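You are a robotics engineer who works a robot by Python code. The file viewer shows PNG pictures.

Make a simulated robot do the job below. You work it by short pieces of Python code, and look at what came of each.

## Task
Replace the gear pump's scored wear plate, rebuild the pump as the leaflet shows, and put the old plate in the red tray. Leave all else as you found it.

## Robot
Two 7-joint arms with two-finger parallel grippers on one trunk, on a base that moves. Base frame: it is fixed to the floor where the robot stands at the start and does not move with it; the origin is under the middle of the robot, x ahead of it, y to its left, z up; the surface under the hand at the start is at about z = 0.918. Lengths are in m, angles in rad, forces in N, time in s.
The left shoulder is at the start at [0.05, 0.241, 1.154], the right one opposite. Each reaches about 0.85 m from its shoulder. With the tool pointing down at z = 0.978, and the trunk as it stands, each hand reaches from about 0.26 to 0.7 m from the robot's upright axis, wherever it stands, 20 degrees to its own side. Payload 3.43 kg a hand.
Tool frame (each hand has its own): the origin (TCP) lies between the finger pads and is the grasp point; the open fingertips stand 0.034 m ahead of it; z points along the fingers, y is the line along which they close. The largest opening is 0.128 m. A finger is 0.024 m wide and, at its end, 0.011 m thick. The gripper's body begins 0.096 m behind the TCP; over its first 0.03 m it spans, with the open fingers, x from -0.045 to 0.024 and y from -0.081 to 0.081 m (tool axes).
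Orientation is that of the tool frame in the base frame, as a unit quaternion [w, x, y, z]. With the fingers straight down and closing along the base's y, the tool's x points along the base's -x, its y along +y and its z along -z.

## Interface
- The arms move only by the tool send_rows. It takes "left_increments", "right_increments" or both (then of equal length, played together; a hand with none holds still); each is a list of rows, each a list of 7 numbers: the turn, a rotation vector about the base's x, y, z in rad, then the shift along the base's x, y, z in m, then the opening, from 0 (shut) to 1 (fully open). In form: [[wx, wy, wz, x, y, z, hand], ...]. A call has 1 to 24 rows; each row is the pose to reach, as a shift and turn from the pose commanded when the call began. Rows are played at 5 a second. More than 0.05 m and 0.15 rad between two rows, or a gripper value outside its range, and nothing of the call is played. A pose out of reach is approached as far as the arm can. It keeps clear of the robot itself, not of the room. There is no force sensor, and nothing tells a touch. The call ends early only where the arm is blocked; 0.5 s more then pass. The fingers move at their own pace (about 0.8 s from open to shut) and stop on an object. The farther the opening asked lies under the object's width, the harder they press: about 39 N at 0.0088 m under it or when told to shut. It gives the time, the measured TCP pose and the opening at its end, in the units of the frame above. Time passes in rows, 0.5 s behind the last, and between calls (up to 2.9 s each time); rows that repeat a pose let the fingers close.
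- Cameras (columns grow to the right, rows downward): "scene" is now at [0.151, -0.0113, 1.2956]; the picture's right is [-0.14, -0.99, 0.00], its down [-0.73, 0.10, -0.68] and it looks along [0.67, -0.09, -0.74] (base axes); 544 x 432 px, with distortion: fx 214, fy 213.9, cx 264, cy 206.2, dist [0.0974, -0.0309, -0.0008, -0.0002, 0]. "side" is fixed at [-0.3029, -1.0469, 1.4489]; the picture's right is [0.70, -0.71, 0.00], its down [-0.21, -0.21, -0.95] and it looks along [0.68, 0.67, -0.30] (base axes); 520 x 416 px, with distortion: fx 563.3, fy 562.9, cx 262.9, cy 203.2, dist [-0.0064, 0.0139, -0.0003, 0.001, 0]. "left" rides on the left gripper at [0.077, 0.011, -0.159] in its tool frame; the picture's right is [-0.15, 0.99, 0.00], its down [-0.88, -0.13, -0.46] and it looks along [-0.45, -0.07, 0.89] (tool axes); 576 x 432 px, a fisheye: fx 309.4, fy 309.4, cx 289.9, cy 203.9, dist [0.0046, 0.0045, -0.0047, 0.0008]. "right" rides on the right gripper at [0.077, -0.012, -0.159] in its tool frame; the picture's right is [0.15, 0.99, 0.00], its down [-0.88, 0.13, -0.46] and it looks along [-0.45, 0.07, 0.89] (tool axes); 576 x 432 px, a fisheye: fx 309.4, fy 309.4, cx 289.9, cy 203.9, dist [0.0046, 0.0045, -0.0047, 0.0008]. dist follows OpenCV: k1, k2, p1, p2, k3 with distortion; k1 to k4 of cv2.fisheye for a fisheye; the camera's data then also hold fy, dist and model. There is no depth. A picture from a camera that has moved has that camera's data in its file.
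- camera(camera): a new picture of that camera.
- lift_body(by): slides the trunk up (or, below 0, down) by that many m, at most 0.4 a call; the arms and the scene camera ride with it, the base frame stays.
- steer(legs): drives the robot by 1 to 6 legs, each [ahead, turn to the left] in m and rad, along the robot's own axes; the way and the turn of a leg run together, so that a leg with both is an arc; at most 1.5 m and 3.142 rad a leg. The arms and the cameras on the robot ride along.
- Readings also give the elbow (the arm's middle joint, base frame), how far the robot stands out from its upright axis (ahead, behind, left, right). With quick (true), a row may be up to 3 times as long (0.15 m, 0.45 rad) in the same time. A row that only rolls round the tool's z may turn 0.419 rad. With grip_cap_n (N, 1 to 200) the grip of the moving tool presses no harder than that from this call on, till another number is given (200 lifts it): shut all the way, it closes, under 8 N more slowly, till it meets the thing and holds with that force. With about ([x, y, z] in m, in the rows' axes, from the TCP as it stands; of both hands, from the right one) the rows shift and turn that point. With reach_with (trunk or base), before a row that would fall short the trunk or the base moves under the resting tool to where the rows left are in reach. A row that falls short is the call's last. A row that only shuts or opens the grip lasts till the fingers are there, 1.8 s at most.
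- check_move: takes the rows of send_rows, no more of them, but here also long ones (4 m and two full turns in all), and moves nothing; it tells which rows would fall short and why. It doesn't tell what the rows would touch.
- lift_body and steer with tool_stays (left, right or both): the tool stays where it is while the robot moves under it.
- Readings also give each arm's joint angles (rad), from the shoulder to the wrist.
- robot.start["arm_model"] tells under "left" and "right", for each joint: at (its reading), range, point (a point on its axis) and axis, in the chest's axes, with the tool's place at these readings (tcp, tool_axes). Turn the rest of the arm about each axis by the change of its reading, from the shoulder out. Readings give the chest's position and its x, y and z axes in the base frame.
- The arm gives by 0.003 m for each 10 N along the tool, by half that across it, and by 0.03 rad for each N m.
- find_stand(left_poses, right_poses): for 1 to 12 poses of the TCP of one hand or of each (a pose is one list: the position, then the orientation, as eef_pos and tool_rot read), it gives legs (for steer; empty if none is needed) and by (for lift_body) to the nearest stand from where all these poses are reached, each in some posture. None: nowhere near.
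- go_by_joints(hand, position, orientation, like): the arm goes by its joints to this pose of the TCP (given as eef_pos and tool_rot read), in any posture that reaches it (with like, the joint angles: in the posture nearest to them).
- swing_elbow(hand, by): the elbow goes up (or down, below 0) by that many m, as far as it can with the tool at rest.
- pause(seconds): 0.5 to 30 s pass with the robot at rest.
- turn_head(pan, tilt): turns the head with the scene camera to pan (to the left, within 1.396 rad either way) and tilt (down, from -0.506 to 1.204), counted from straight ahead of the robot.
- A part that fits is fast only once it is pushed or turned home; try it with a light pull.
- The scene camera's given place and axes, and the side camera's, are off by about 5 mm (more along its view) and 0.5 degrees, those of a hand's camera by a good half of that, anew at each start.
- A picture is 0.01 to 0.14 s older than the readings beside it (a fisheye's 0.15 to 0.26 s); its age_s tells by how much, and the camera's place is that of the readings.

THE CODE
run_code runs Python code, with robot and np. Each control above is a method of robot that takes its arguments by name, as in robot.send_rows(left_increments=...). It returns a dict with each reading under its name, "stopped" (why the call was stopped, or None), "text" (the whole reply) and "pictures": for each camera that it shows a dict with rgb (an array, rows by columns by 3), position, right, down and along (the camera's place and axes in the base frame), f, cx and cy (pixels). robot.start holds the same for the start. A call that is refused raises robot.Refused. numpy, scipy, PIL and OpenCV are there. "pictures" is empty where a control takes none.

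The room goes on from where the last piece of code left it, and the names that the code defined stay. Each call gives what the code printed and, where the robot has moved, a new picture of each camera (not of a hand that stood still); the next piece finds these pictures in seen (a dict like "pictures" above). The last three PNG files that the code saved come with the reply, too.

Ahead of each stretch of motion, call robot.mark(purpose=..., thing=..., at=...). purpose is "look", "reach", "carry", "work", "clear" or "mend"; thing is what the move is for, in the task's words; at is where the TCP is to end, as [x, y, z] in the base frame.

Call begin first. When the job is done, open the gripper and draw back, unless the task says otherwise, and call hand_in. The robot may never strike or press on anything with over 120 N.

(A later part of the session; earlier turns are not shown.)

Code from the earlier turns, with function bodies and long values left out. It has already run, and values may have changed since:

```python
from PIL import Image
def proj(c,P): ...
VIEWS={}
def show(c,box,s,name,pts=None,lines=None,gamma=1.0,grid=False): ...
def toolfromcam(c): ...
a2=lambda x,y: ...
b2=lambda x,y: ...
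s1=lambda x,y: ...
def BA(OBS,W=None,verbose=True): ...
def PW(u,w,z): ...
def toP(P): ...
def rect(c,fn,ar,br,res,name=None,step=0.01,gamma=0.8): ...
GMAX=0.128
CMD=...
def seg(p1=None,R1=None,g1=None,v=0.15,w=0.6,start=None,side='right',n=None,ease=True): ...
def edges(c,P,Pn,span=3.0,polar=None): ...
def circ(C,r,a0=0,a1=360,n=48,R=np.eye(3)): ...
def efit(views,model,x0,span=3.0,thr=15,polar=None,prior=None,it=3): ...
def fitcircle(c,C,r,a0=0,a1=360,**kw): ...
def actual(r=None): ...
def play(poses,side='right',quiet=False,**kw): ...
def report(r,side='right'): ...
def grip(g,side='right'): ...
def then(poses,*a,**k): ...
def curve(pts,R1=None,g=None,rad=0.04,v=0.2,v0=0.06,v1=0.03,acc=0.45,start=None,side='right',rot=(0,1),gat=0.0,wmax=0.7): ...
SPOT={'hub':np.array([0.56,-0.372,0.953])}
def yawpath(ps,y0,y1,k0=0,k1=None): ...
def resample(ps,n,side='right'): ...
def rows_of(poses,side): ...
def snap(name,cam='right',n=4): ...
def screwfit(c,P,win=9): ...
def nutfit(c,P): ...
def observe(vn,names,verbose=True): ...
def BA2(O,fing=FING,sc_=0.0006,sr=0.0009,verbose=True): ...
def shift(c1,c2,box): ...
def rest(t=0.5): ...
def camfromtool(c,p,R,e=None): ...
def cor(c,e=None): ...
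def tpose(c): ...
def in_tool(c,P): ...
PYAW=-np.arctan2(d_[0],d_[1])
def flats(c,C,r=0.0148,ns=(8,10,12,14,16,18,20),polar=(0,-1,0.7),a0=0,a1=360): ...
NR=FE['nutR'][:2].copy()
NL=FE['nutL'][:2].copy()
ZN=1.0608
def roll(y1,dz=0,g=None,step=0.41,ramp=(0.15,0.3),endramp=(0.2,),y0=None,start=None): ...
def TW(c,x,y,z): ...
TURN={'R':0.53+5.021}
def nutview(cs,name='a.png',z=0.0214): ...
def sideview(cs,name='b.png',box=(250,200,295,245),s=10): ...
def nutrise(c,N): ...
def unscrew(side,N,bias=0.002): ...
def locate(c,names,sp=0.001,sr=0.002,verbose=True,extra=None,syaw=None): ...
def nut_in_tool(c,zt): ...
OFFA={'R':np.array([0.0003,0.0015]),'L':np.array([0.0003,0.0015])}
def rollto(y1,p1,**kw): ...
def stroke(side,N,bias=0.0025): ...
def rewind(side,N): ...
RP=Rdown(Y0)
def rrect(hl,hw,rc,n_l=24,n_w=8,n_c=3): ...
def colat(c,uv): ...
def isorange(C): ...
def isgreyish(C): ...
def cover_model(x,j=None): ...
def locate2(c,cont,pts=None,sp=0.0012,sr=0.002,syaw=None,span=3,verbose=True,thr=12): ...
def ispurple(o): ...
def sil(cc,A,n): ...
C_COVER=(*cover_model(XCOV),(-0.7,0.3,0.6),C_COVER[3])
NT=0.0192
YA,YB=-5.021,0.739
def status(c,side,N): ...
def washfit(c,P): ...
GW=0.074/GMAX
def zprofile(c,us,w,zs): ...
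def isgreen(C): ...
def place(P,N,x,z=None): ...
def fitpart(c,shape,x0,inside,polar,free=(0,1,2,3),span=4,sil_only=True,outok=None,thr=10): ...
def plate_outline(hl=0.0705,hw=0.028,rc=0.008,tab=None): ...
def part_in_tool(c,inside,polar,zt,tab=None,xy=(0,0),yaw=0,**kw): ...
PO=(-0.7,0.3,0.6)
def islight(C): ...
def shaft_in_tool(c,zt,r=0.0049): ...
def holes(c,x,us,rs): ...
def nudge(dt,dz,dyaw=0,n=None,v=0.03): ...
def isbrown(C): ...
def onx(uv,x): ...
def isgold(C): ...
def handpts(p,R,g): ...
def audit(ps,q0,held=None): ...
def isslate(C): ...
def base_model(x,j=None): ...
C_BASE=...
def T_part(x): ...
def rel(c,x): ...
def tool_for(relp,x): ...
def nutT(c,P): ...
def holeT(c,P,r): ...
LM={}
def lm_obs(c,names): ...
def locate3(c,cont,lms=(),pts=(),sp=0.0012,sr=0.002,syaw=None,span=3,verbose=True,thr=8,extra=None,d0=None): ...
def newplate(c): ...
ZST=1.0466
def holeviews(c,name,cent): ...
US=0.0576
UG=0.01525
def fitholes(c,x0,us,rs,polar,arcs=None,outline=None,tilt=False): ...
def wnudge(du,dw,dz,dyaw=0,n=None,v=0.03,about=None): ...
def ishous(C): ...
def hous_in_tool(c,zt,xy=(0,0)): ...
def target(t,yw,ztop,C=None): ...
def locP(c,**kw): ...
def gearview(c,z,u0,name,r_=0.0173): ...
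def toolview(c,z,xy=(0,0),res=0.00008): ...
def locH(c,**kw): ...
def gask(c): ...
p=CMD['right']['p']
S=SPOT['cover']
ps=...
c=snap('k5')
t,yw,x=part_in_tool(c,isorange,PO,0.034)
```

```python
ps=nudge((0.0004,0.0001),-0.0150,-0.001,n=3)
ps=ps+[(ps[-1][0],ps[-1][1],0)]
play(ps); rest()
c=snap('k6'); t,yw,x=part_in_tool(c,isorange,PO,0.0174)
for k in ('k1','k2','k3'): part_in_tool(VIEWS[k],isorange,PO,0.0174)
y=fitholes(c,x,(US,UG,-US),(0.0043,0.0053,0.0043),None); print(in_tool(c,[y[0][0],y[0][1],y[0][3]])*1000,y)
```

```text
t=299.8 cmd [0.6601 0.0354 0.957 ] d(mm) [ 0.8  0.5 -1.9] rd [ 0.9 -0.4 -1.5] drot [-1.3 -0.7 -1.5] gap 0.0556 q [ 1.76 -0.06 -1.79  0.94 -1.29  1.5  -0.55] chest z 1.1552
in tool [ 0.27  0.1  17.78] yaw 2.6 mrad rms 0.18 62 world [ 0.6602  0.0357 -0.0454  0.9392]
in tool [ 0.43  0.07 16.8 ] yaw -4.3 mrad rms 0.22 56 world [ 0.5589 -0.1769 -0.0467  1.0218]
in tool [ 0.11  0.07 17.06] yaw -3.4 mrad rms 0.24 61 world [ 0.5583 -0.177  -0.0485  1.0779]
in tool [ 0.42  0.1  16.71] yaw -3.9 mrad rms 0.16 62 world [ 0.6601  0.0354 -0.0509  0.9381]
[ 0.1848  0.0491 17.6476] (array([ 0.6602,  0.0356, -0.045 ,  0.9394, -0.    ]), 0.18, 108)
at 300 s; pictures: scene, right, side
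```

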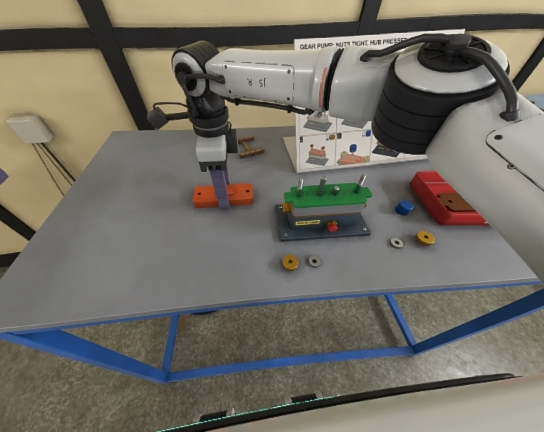

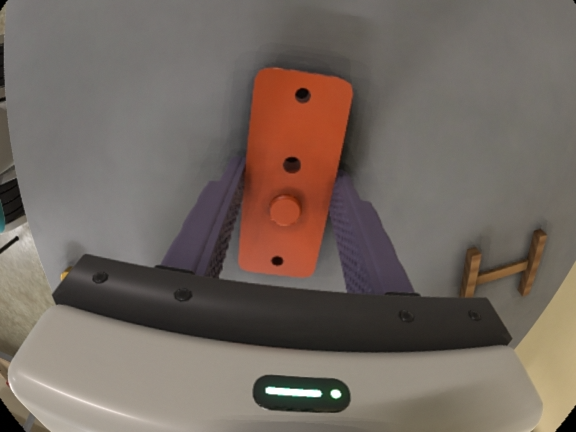

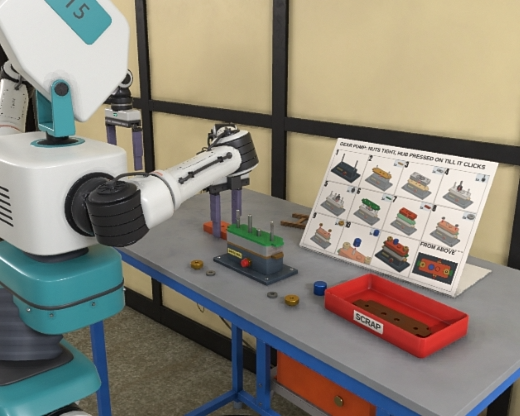

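```python
tC=t.copy(); ywC=yw
pT,RT=target(tC,ywC,ZST+0.006+0.020); print(pT)
robot.mark(purpose='carry',thing='cover',at=[pT[0],pT[1],1.0397])
p=CMD['right']['p']
ps=curve([[p[0],p[1],1.07],[0.61,-0.06,1.125],[pT[0],pT[1],1.125],pT],R1=RT,rad=[0.04,0.05,0.025],v=0.2,v1=0.02)
print(min([q[0][2] for q in ps if q[0][1]<-0.02]),[np.round(q[0],3).tolist() for q in ps])
play(ps); rest()
c=snap('k7'); d=locP(c)
t,yw,x=part_in_tool(c,isorange,PO,0.0178); y=fitholes(c,x,(US,UG,-US),(0.0043,0.0053,0.0043),None)
print('outline',(toP([x[0],x[1],x[3]])*1000).round(2),'dyaw %.1f'%((x[2]-PYAW)*1000),'holes',(toP([y[0][0],y[0][1],y[0][3]])*1000).round(2),'dyaw %.1f'%((y[0][2]-PYAW)*1000),y[1:])
show(c,(130,10,450,320),3,'a.png',gamma=0.8)
holeviews(c,'b.png',[np.r_[NL,ZST+0.02],np.r_[NR,ZST+0.026]])
```

```text
[ 0.5585 -0.1772  1.0904]
1.0903758986887075 [[0.66, 0.035, 0.977], [0.66, 0.035, 1.012], [0.659, 0.033, 1.05], [0.649, 0.014, 1.081], [0.633, -0.015, 1.099], [0.617, -0.047, 1.115], [0.601, -0.08, 1.123], [0.586, -0.115, 1.125], [0.571, -0.149, 1.125], [0.56, -0.173, 1.117], [0.559, -0.177, 1.099], [0.559, -0.177, 1.09]]
t=303.1 cmd [ 0.5585 -0.1772  1.0904] d(mm) [ 0.4 -0.9 -1.8] rd [ 0.3 -1.1 -1.4] drot [-2.2  0.9  0.3] gap 0.0556 q [ 2.08  0.69 -1.7   1.72 -1.15  1.71 -0.48] chest z 1.1533
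pose-cmd [ 0.6 -0.7 -2.4 -0.9  0.3 -1. ] sd [0.3 0.3 0.6 2.  1.9 1.1] n [23] res [ 0.1 -0.  -0.2  0.   0.  -0.1 -0.1  0. ]
in tool [-0.13  0.08 18.19] yaw 3.6 mrad rms 0.23 62 world [ 0.5592 -0.178  -0.0471  1.0698]
outline [  -1.13    0.62 1069.8 ] dyaw -0.0 holes [  -0.76    0.59 1070.52] dyaw -0.3 (0.19, 108)
at 304 s; pictures: scene, right, side, a.png, b.png
```

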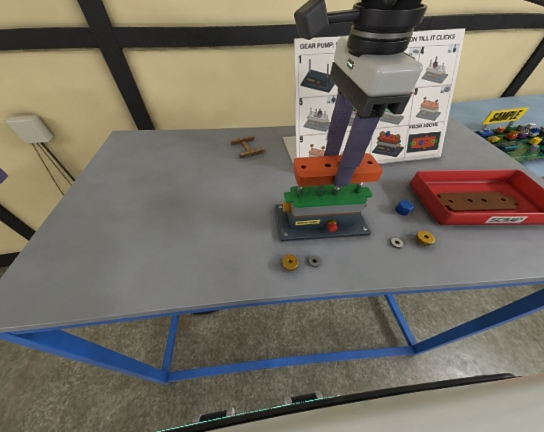

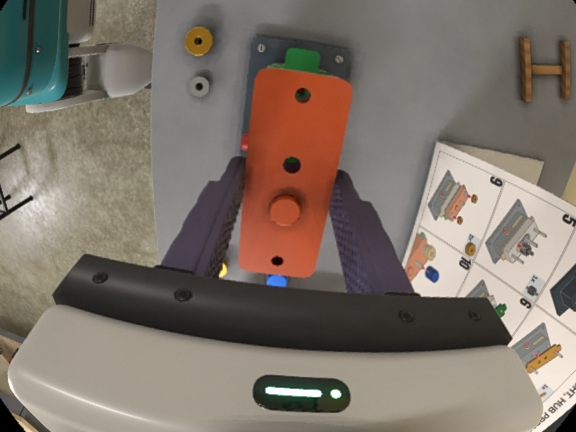

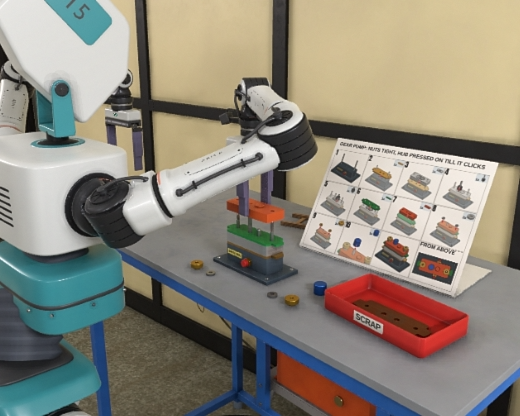

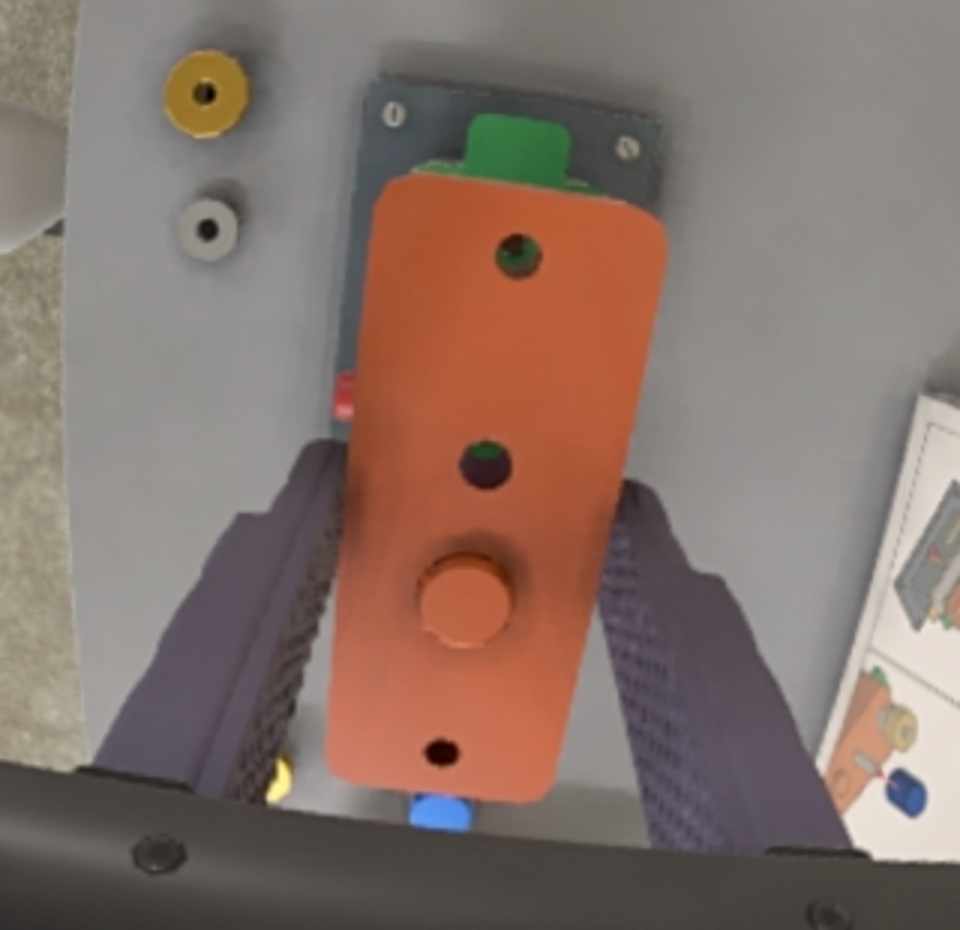

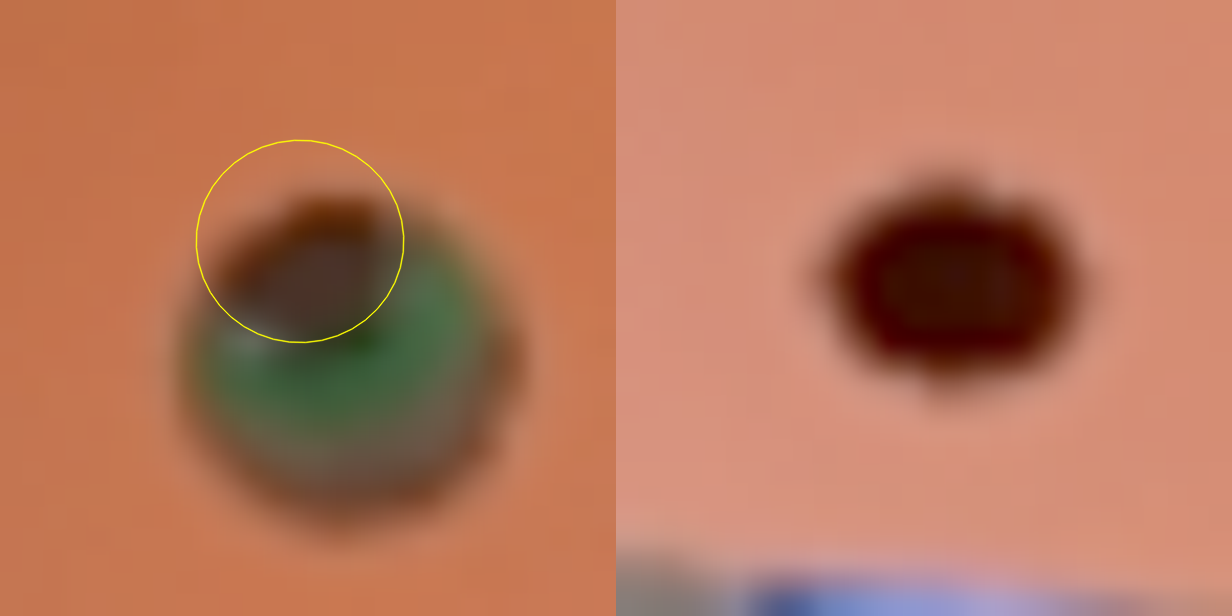

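```python
def covm(c):
    d=locP(c)
    t,yw,x=part_in_tool(c,isorange,PO,0.0178); y=fitholes(c,x,(US,UG,-US),(0.0043,0.0053,0.0043),None)
    print('outline',(toP([x[0],x[1],x[3]])*1000).round(2),'dyaw %.1f'%((x[2]-PYAW)*1000),'holes',(toP([y[0][0],y[0][1],y[0][3]])*1000).round(2),'dyaw %.1f'%((y[0][2]-PYAW)*1000),y[1:])
    return t,x,y
play(wnudge(0.0008,-0.0005,-0.001,n=1)); rest()
c=snap('k8'); covm(c)
holeviews(c,'b.png',[np.r_[NL,ZST+0.02],np.r_[NR,ZST+0.026]])
```

```text
t=304.1 cmd [ 0.5581 -0.1763  1.0894] d(mm) [ 0.3 -0.5 -1.1] rd [ 1.4 -1.8 -1.6] drot [-0.  -0.7 -1.3] gap 0.0556 q [ 2.08  0.69 -1.7   1.73 -1.15  1.71 -0.48] chest z 1.1533
pose-cmd [ 0.4 -0.7 -1.2 -0.7  0.1 -2.4] sd [0.3 0.3 0.5 2.  1.9 1.1] n [23] res [ 0.1 -0.  -0.1  0.1  0.  -0.1 -0.1  0. ]
in tool [-0.01  0.07 18.14] yaw 3.6 mrad rms 0.21 61 world [ 0.5585 -0.177  -0.0485  1.0701]
outline [  -0.16   -0.12 1070.07] dyaw -1.4 holes [   0.09   -0.15 1070.71] dyaw -1.7 (0.19, 108)
at 305 s; pictures: scene, side, b.png
```

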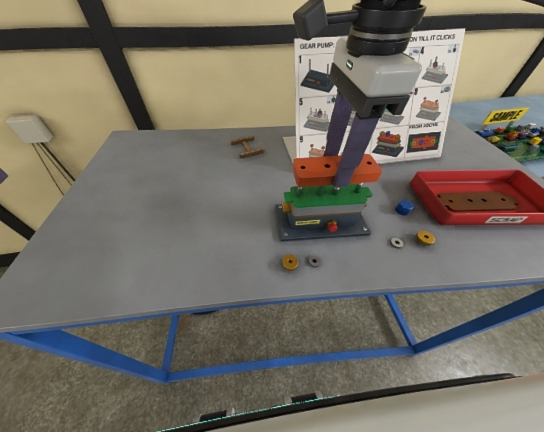

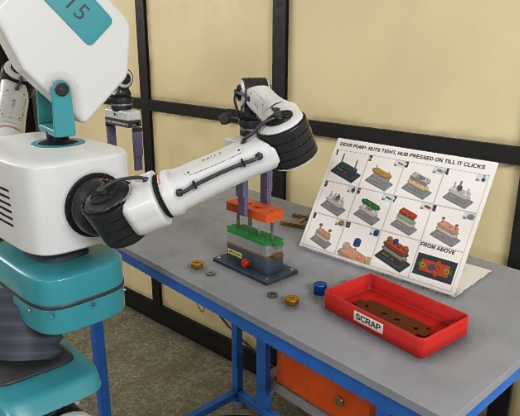

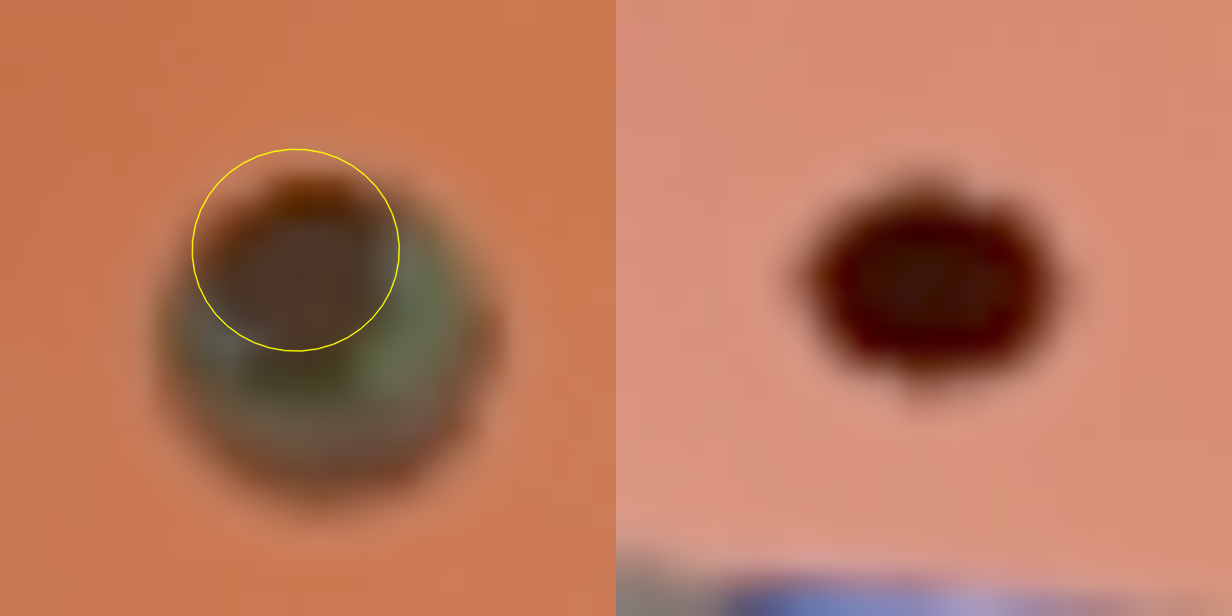

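```python
play(wnudge(0,0,-0.014,0.001,n=5)); rest()
c=snap('k9'); covm(c)
show(c,(130,10,450,320),3,'a.png',gamma=0.8)
```

```text
t=305.9 cmd [ 0.5581 -0.1763  1.0754] d(mm) [ 1.4  0.3 -0.1] rd [0.7 0.9 0.1] drot [-1.  -0.8 -0.6] gap 0.0556 q [ 2.06  0.7  -1.71  1.75 -1.17  1.69 -0.47] chest z 1.1533
pose-cmd [ 1.  -0.4 -0.8 -0.6  0.5 -0.7] sd [0.3 0.3 0.5 2.  2.  1. ] n [22] res [ 0.2 -0.1 -0.3  0.  -0.  -0.  -0.1  0.1]
in tool [ 0.04  0.06 18.09] yaw 3.4 mrad rms 0.21 60 world [ 0.5591 -0.1767 -0.0459  1.0564]
outline [   0.19    0.44 1056.44] dyaw 1.1 holes [   0.41    0.42 1057.1 ] dyaw 0.7 (0.24, 108)
at 306 s; pictures: scene, right, side, a.png
```

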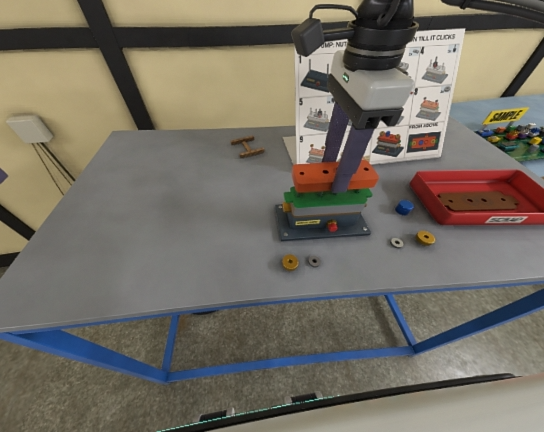

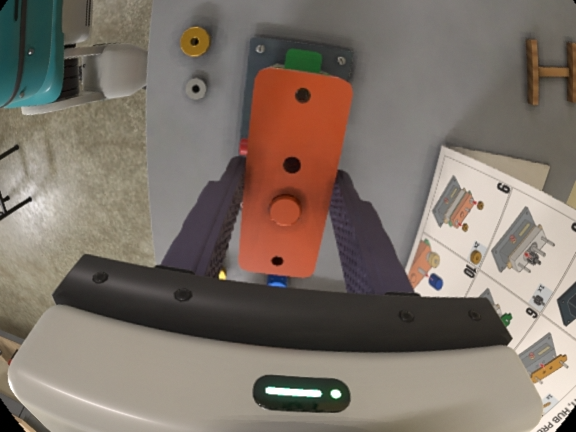

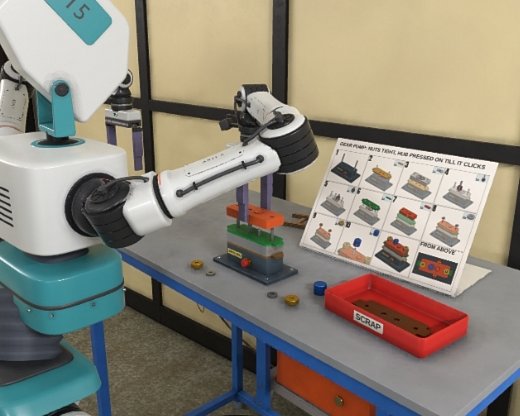

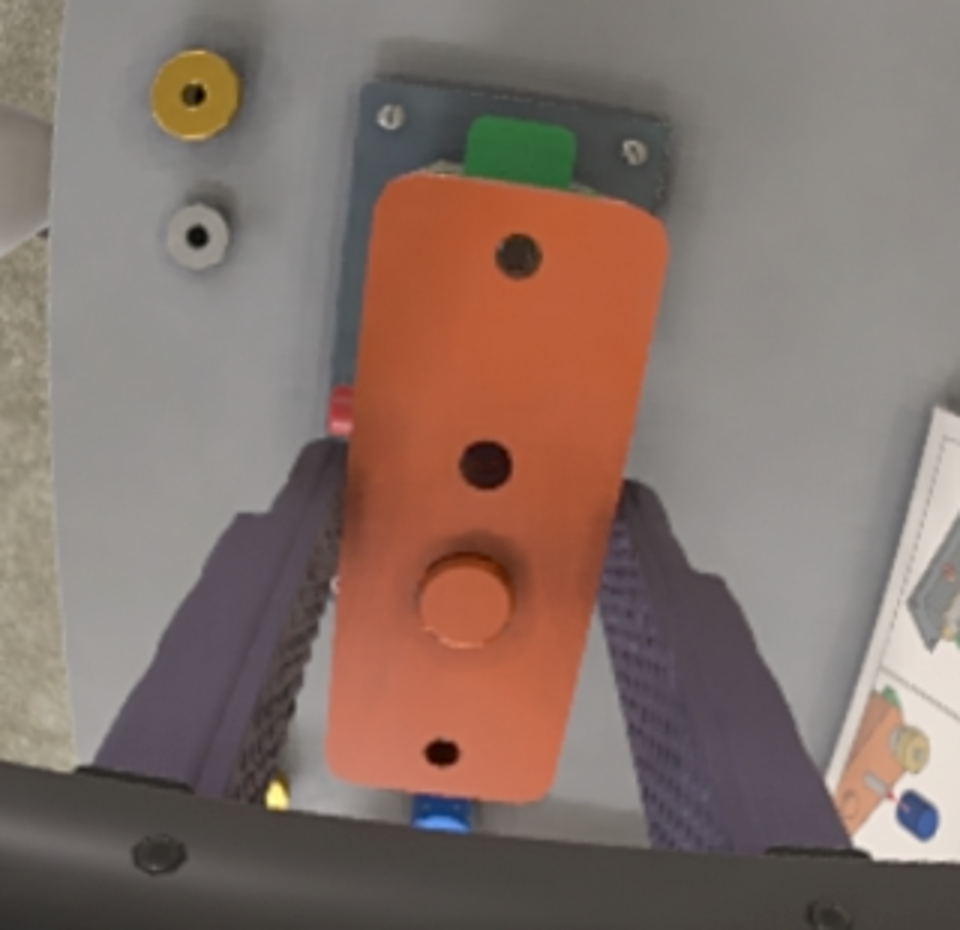

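```python
ps=wnudge(-0.0002,-0.0003,-0.016,0,n=3)
ps=then(ps,[ps[-1][0][0],ps[-1][0][1],1.0393],n=6,ease=False)
play(ps); rest()
c=snap('k10'); covm(c)
show(c,(130,10,450,320),3,'a.png',gamma=0.8)
```

```text
t=308.5 cmd [ 0.5578 -0.1765  1.0393] d(mm) [ 0.2 -0.9  0.5] rd [ 0.3 -0.3 -0.5] drot [-1.8 -0.6 -1.1] gap 0.0556 q [ 2.    0.72 -1.73  1.81 -1.23  1.62 -0.45] chest z 1.1533
pose-cmd [ 0.2 -0.6 -0.2 -0.1  0.2 -2.5] sd [0.3 0.2 0.4 1.9 1.9 1.1] n [22] res [ 0.3 -0.2 -0.1  0.1 -0.1  0.   0.1  0. ]
in tool [ 0.27  0.07 17.82] yaw 1.9 mrad rms 0.2 55 world [ 0.5581 -0.1768 -0.0493  1.0213]
outline [   0.03   -0.59 1021.25] dyaw -2.2 holes [  -1.16   -0.29 1019.75] dyaw -3.8 (0.48, 82)
at 309 s; pictures: scene, right, side, a.png
```

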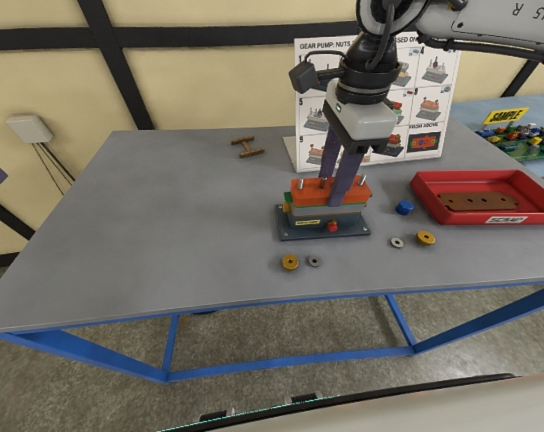

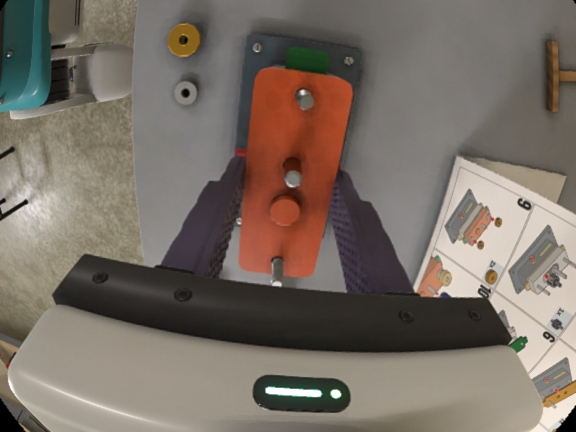

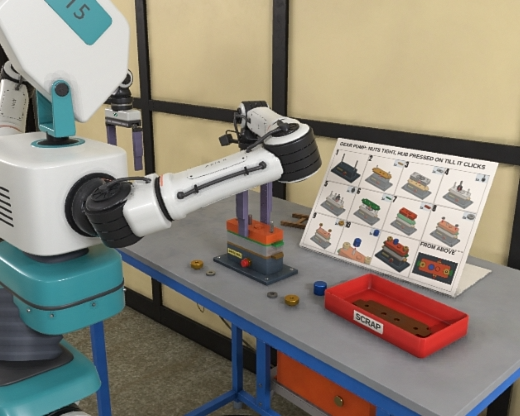

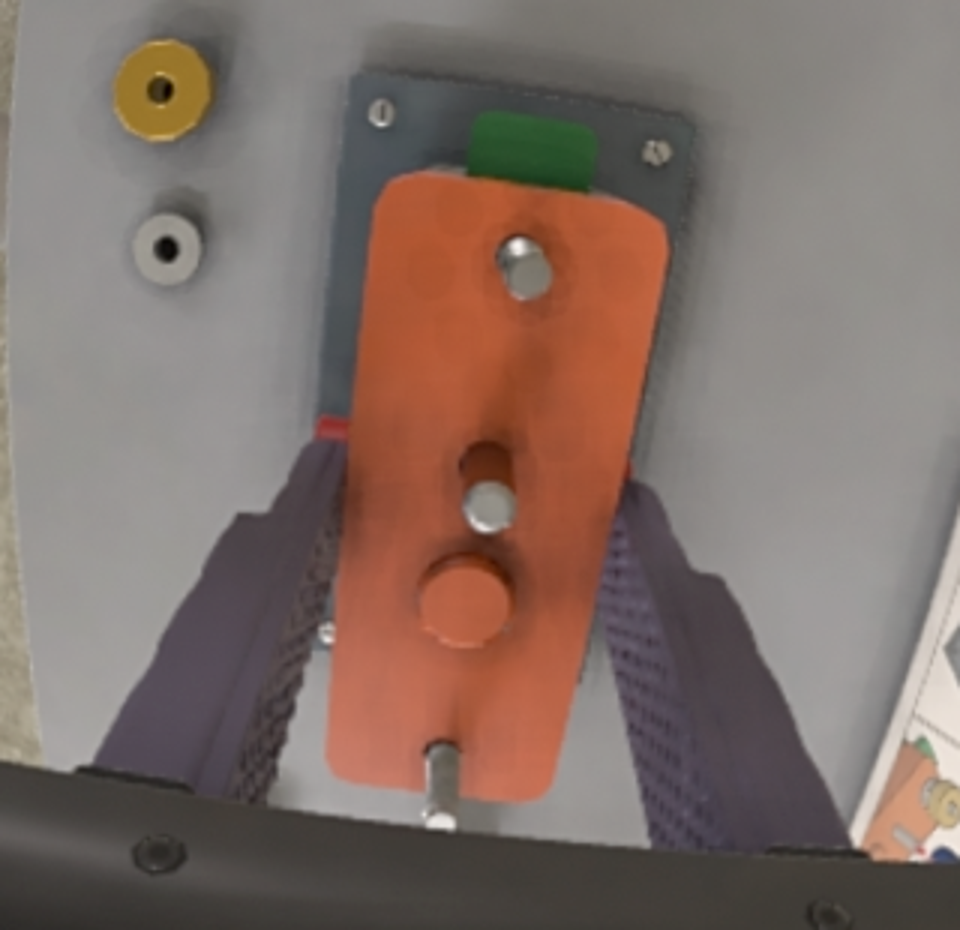

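```python
ks=['m0','n30','e0','e1','w0','w1','w2','e2','e3','m1','l0','n45','e4','e5','w3','w4','e6','e7']
for k in ks:
    c=VIEWS[k]; R=c['cmd'][1]; print(k,c['cmd'][0],'yaw %.3f'%(np.arctan2(R[1,1],R[0,1])-np.pi/2),c['rd']['right_finger_gap'],np.round(c['rd']['right_joint angles'],2))
rows=[np.hstack([VIEWS[k]['rgb'][:300,130:450] for k in ks[i:i+6]]) for i in (0,6,12)]
Image.fromarray(np.vstack(rows)).save('a.png')
print(LM, YA,YB,TURN,OFFA,ZN,NT)
print(robot.start['arm_model']['right'])
```

```text
m0 [ 0.5559 -0.2345  1.0653] yaw 1.193 0.0406 [ 2.4   0.76 -2.19  1.8  -1.02  1.47  2.78]
n30 [ 0.5559 -0.2345  1.069 ] yaw 0.670 0.0269 [ 1.94  0.86 -1.56  1.79 -1.26  1.79 -2.85]
e0 [ 0.48   -0.365   0.9542] yaw -1.618 0.0269 [ 1.86  1.41 -1.76  2.12 -1.48  1.63 -0.82]
e1 [ 0.48   -0.365   0.9542] yaw -1.618 0.0409 [ 1.86  1.41 -1.76  2.12 -1.48  1.63 -0.82]
w0 [ 0.5559 -0.2345  1.066 ] yaw -1.618 0.0379 [ 2.04  0.86 -1.7   1.8  -1.22  1.72 -0.58]
w1 [ 0.5565 -0.2359  1.0522] yaw -1.618 0.0378 [ 2.02  0.87 -1.71  1.82 -1.24  1.7  -0.58]
w2 [ 0.5565 -0.2359  1.0522] yaw -1.618 0.0206 [ 2.02  0.87 -1.71  1.82 -1.24  1.7  -0.58]
e2 [ 0.48   -0.31    0.9522] yaw -1.618 0.0206 [ 1.89  1.28 -1.82  2.19 -1.46  1.57 -0.63]
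e3 [ 0.48   -0.31    0.9522] yaw -1.618 0.0357 [ 1.89  1.28 -1.82  2.19 -1.46  1.57 -0.63]
m1 [ 0.5614 -0.1193  1.078 ] yaw 1.262 0.0408 [ 2.3   0.47 -2.02  1.68 -0.94  1.46  2.9 ]
l0 [ 0.5614 -0.1193  1.0619] yaw 0.739 0.0271 [ 1.78  0.54 -1.39  1.7  -1.34  1.82 -2.67]
n45 [ 0.5614 -0.1193  1.069 ] yaw 0.739 0.0283 [ 1.83  0.54 -1.43  1.69 -1.3   1.81 -2.68]
e4 [ 0.46   -0.085   0.9525] yaw -1.618 0.0283 [ 2.01  0.5  -1.9   2.14 -1.29  1.28  0.01]
e5 [ 0.46   -0.085   0.9525] yaw -1.618 0.0403 [ 2.01  0.5  -1.9   2.14 -1.29  1.28  0.01]
w3 [ 0.5614 -0.1203  1.066 ] yaw -1.618 0.0355 [ 2.09  0.54 -1.77  1.7  -1.12  1.59 -0.4 ]
w4 [ 0.5622 -0.1194  1.0556] yaw -1.618 0.021 [ 2.08  0.54 -1.78  1.71 -1.14  1.57 -0.39]
e6 [ 0.46   -0.135   0.9522] yaw -1.618 0.021 [ 2.    0.69 -1.9   2.22 -1.33  1.34 -0.08]
e7 [ 0.46   -0.135   0.9522] yaw -1.618 0.0333 [ 2.    0.69 -1.9   2.22 -1.33  1.34 -0.08]
{'nutL': array([ 0.4596, -0.0863,  0.933 ]), 'washL': array([ 0.4596, -0.1348,  0.922 ])} -5.021 0.739 {'R': 28.590999999999994, 'L': 28.799999999999997} {'R': array([0.0003, 0.0015]), 'L': array([0.    , 0.0014])} 1.0608 0.0192
{'at': [-0.40788, 2.24048, 0.88174, 1.65126, -0.90844, 1.8298, -2.54609], 'range': [[-1.15192, 2.96706], [-0.40143, 2.56563], [-2.56563, 2.56563], [0.03491, 2.51327], [-2.86234, 2.86234], [-2.00713, 2.00713], [-3.00197, 3.00197]], 'point': [[0.05, -0.1768, 0.0], [0.05, -0.2412, 0.0], [0.0729, -0.3141, 0.053], [0.1428, -0.4746, 0.1827], [0.226, -0.4376, 0.2192], [0.3894, -0.3273, 0.2715], [0.3893, -0.3271, 0.2165]], 'axis': [[0.0, -1.0, 0.0], [-0.918, 0.0, 0.3967], [0.2462, -0.784, 0.5698], [-0.5109, 0.3946, 0.7637], [0.8012, 0.5407, 0.2565], [-0.5599, 0.8285, 0.0025], [-0.0011, 0.0023, -1.0]], 'slides': [False, False, False, False, False, False, False], 'tcp':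 [0.3891, -0.3267, 0.0355], 'tool_axes': [[-1.0, 0.0013, 0.0011], [0.0013, 1.0, 0.0023], [-0.0011, 0.0023, -1.0]]}
at 309 s; pictures: a.png
```

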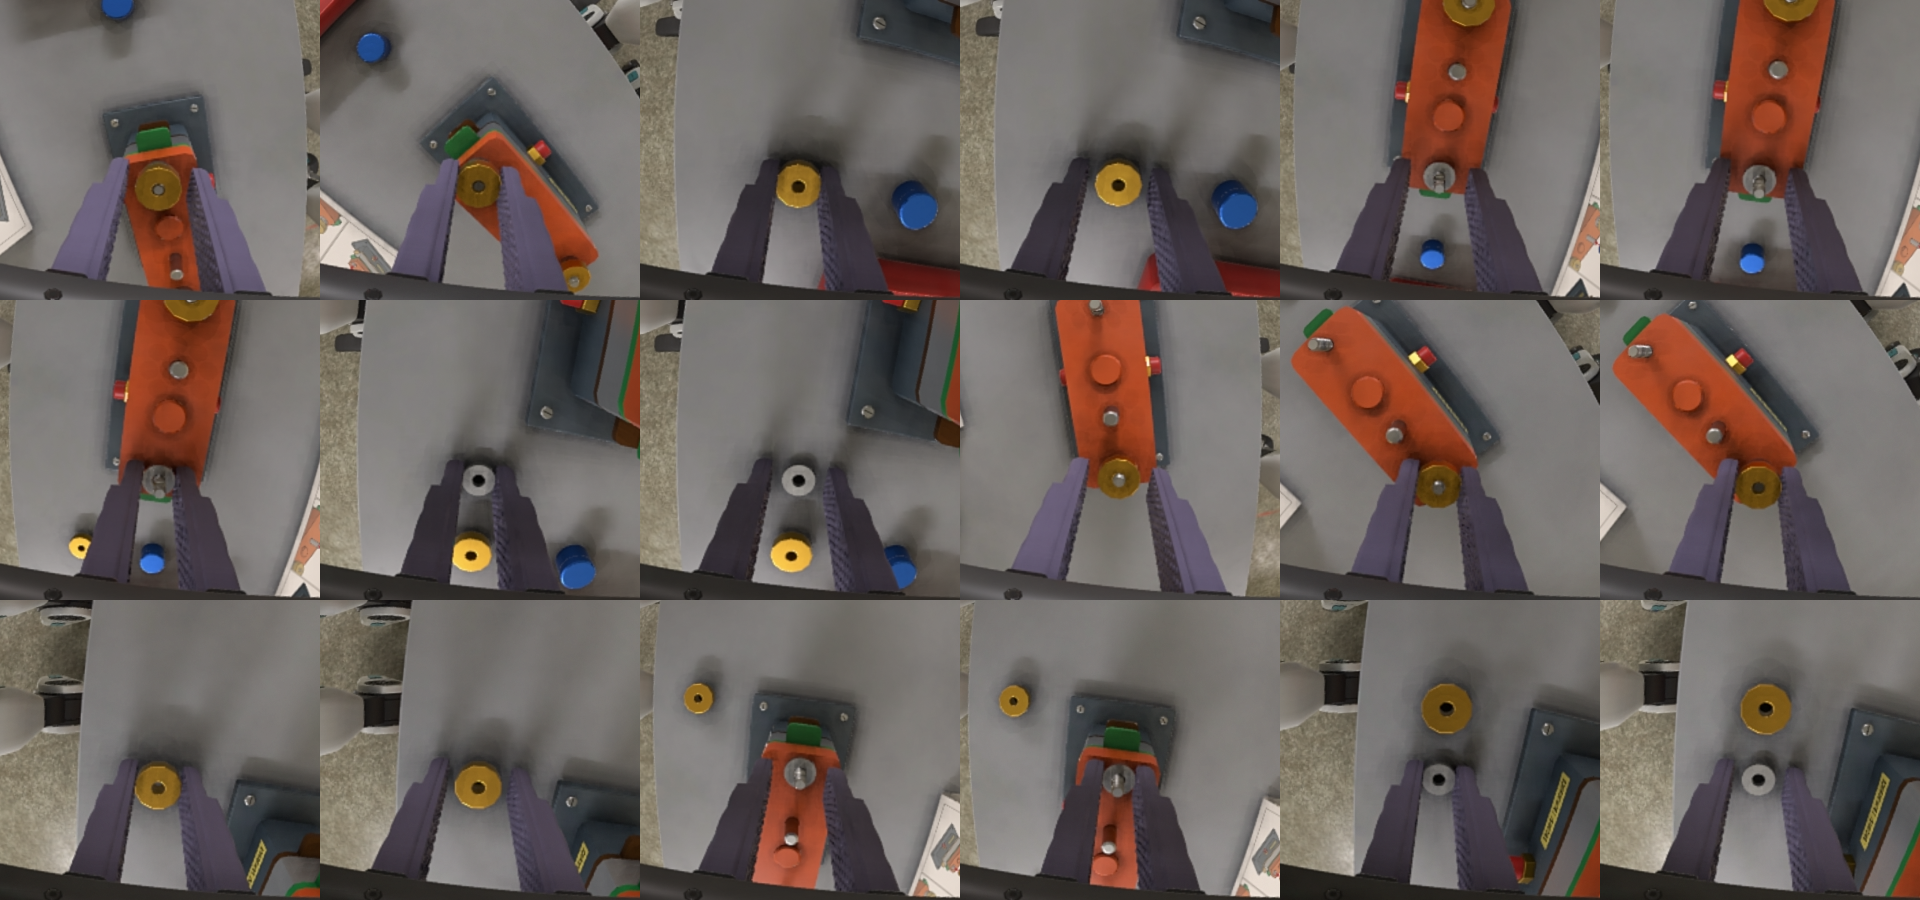

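```python
robot.mark(purpose='clear',thing='cover',at=[0.5578,-0.1765,1.095])
play(grip(GW),quiet=True)
c=snap('k11',n=3)
p=CMD['right']['p']; S=LM['washL']; GWA=0.036/GMAX
robot.mark(purpose='reach',thing='left washer',at=[S[0],S[1],0.9522])
ps=curve([[p[0],p[1],1.112],[S[0],S[1],1.10],[S[0],S[1],0.964]],R1=RP,g=GWA,rad=[0.025,0.05],v=0.2,gat=0.3)
print([np.round(q[0],3).tolist()+[round(q[2],2)] for q in ps])
play(ps); rest()
c=snap('w5'); f_=washfit(c,S); print(f_,in_tool(c,f_[0])*1000); h_=holeT(c,S,0.0043); print(h_,in_tool(c,h_[0])*1000)
covm(VIEWS['k11']);
show(c,(200,100,380,260),5,'a.png',gamma=0.8)
```

```text
[[0.558, -0.177, 1.058, 0.58], [0.558, -0.176, 1.09, 0.58], [0.535, -0.167, 1.109, 0.28], [0.501, -0.152, 1.105, 0.28], [0.472, -0.14, 1.089, 0.28], [0.46, -0.135, 1.056, 0.28], [0.46, -0.135, 1.021, 0.28], [0.46, -0.135, 0.993, 0.28], [0.46, -0.135, 0.974, 0.28], [0.46, -0.135, 0.964, 0.28]]
t=312.3 cmd [ 0.4596 -0.1348  0.964 ] d(mm) [ 1.1  0.6 -0.5] rd [ 1.4  0.5 -1. ] drot [0.  0.5 0.4] gap 0.0355 q [ 1.96  0.7  -1.82  2.21 -1.32  1.41 -0.07] chest z 1.1553
(array([ 0.4591, -0.1354,  0.922 ]), np.float64(0.010951069981828812), 0.16, 48) [-0.6577 -0.4714 42.    ]
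(array([ 0.4591, -0.1355,  0.922 ]), np.float64(0.004144983697244018), 0.13, 48) [-0.6844 -0.4854 42.    ]
pose-cmd [-0.9  1.1 -1.2 -1.4  0.7 -0.2] sd [0.2 0.3 0.4 2.1 2.  1. ] n [34] res [ 0.2  0.2 -0.1 -0.3 -0.  -0.1  0.   0.1]
in tool [-1.08  1.22 16.82] yaw 1.7 mrad rms 0.22 61 world [ 0.5581 -0.1766 -0.0472  1.0212]
outline [   0.29   -0.6  1021.24] dyaw -0.1 holes [  -0.57   -0.44 1020.34] dyaw -1.8 (0.59, 83)
at 313 s; pictures: scene, right, side, a.png
```

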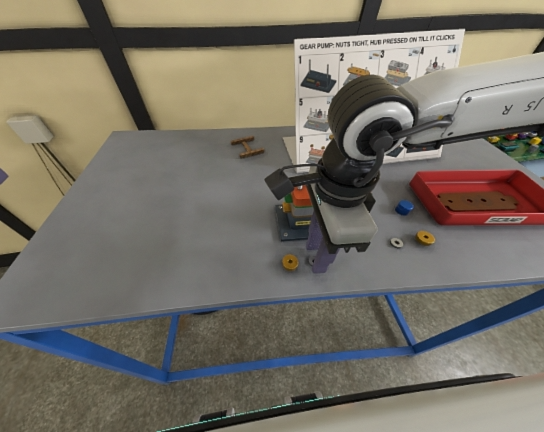

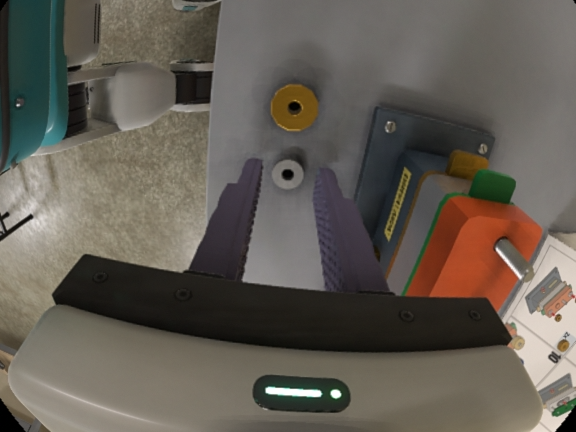

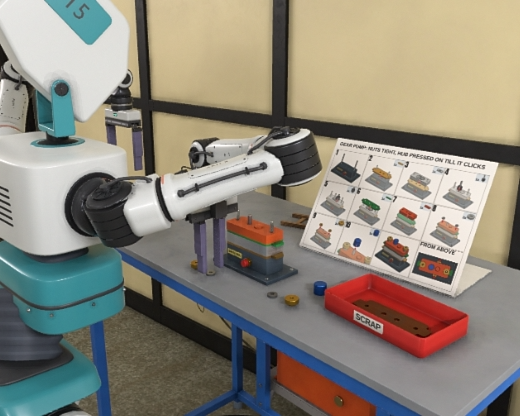

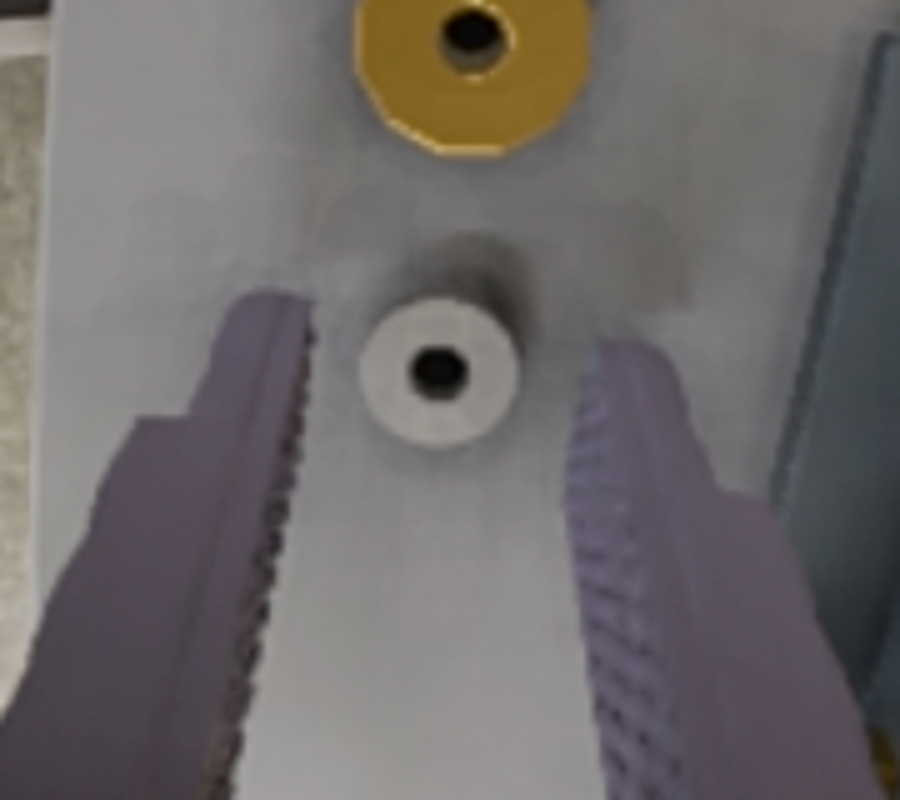

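```python
ps=nudge((-0.0005,-0.0004),0.9524-CMD['right']['p'][2],0,n=3)
ps=ps+[(ps[-1][0],ps[-1][1],0)]
play(ps); rest()
c=snap('w6')
def wash_in_tool(c,zt=0.030):
    p,R=tpose(c); P=p+R@np.array([0,0,zt]); h_=holeT(c,P,0.0043); f_=washfit(c,h_[0])
    print('hole',(in_tool(c,h_[0])*1000).round(2),'r %.2f'%(h_[1]*1000),h_[2:],'rim',(in_tool(c,f_[0])*1000).round(2),'r %.2f'%(f_[1]*1000),f_[2:]); return in_tool(c,h_[0])
for k in ('e2','e3','e6','e7','w6'): wash_in_tool(VIEWS[k])
show(c,(200,100,380,260),5,'a.png',gamma=0.8)
```

```text
t=314.5 cmd [ 0.4592 -0.1353  0.9524] d(mm) [ 0.6  0.6 -0.5] rd [-0.3 -0.4 -0.4] drot [-0.4  0.7 -2.2] gap 0.0208 q [ 1.94  0.7  -1.84  2.22 -1.36  1.39 -0.06] chest z 1.1552
hole [-0.21  0.12 30.  ] r 4.19 (0.2, 48) rim [-0.09  0.12 30.  ] r 11.01 (0.3, 48)
hole [-0.23  0.19 30.  ] r 4.23 (0.17, 48) rim [-0.15  0.1  30.  ] r 11.03 (0.13, 48)
hole [ 0.37  0.15 30.  ] r 4.15 (0.19, 48) rim [ 0.5   0.16 30.  ] r 11.00 (0.37, 47)
hole [ 0.2 -0.  30. ] r 4.23 (0.15, 48) rim [ 0.25 -0.04 30.  ] r 11.03 (0.14, 48)
hole [-0.36  0.18 30.  ] r 4.21 (0.17, 48) rim [-0.15  0.14 30.  ] r 11.00 (0.38, 48)
at 315 s; pictures: scene, right, side, a.png
```

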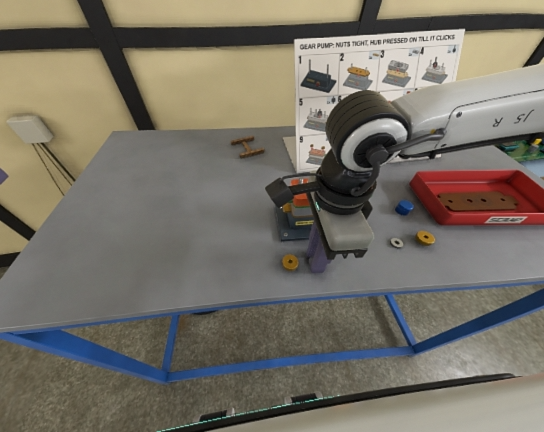

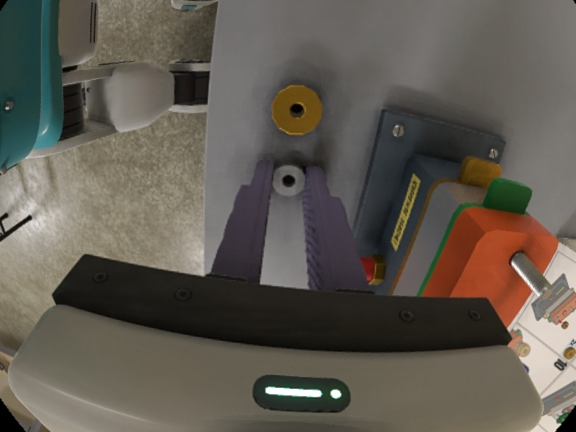

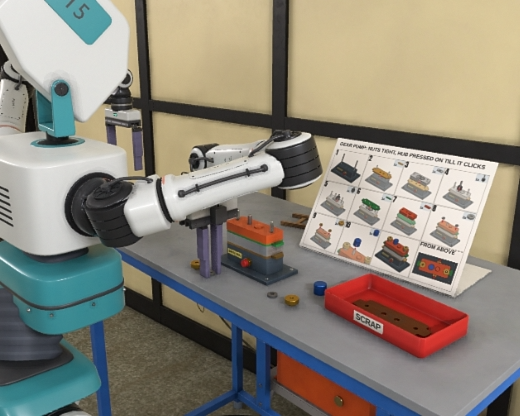

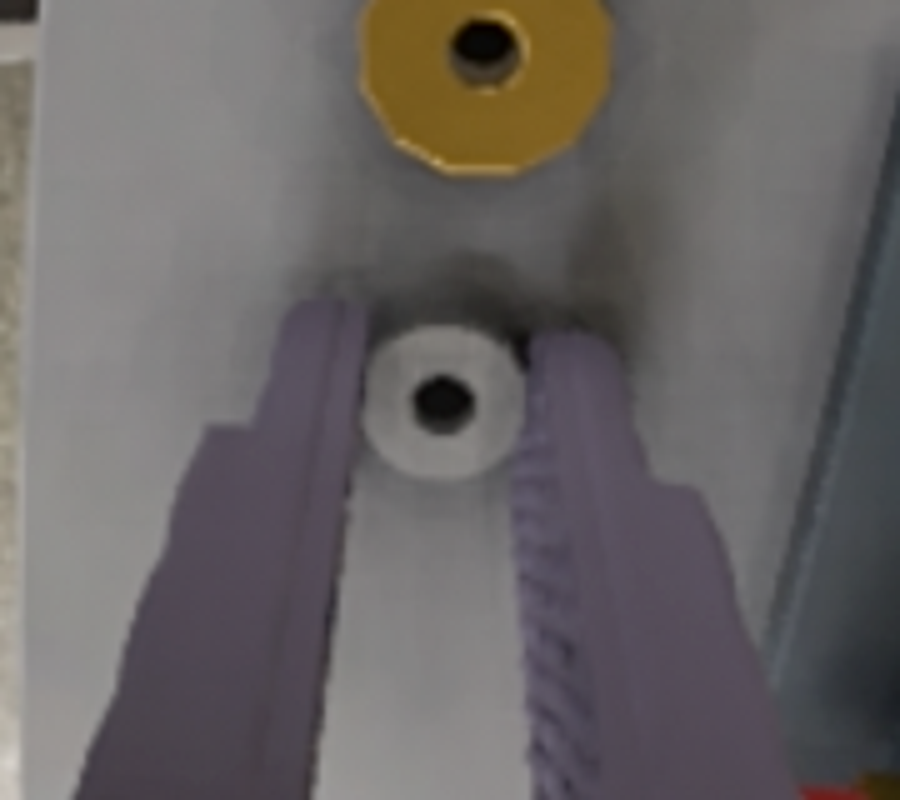

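```python
tW=np.array([-0.00025,0.00016,0.030])
pT,RT=target(tW,0,ZST+0.005+0.004,NL); print(pT)
robot.mark(purpose='carry',thing='left washer',at=[pT[0],pT[1],1.056])
p=CMD['right']['p']
ps=curve([[p[0],p[1],1.11],[pT[0],pT[1],1.115],pT],R1=RP,rad=[0.05,0.022],v=0.2,v1=0.02)
print([np.round(q[0],3).tolist() for q in ps])
play(ps); rest()
c=snap('w7'); d=locate3(c,[C_BASE,C_COVER],lms=('nutL',),pts=('FL','BL'))
t=wash_in_tool(c); p_,R_=tpose(c); print('washer - stud',((p_+R_@t-np.r_[NL,ZST])*1000).round(2))
cc=cor(c); L=[proj(cc,circ(np.r_[NL,ZST],r_,n=40)[0][list(range(40))+[0]]) for r_ in(0.003,)]
show(c,(250,140,330,220),11,'a.png',gamma=0.8,lines=L)
```

```text
[ 0.5612 -0.1191  1.0856]
[[0.459, -0.135, 0.972], [0.459, -0.135, 1.007], [0.459, -0.135, 1.046], [0.463, -0.135, 1.084], [0.49, -0.13, 1.109], [0.526, -0.125, 1.113], [0.554, -0.12, 1.111], [0.561, -0.119, 1.094], [0.561, -0.119, 1.086]]
t=317.2 cmd [ 0.5612 -0.1191  1.0856] d(mm) [ 1.3 -0.9 -0.8] rd [ 0.7  0.5 -1.2] drot [-1.3 -0.3 -2.1] gap 0.0208 q [ 2.06  0.53 -1.69  1.66 -1.14  1.67 -0.39] chest z 1.1539
pose-cmd [ 1.  -1.2 -1.8 -1.1  6.3 -2.4] sd [0.3 0.4 0.7 2.1 2.3 1.3] n [22, 10] res [ 0.2  0.1 -0.4  0.   0.1 -0.1]
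hole [-0.36  0.07 30.  ] r 4.33 (0.1, 48) rim [-0.31  0.16 30.  ] r 10.99 (0.33, 47)
washer - stud [ 0.71 -1.32  7.24]
at 318 s; pictures: scene, right, side, a.png
```

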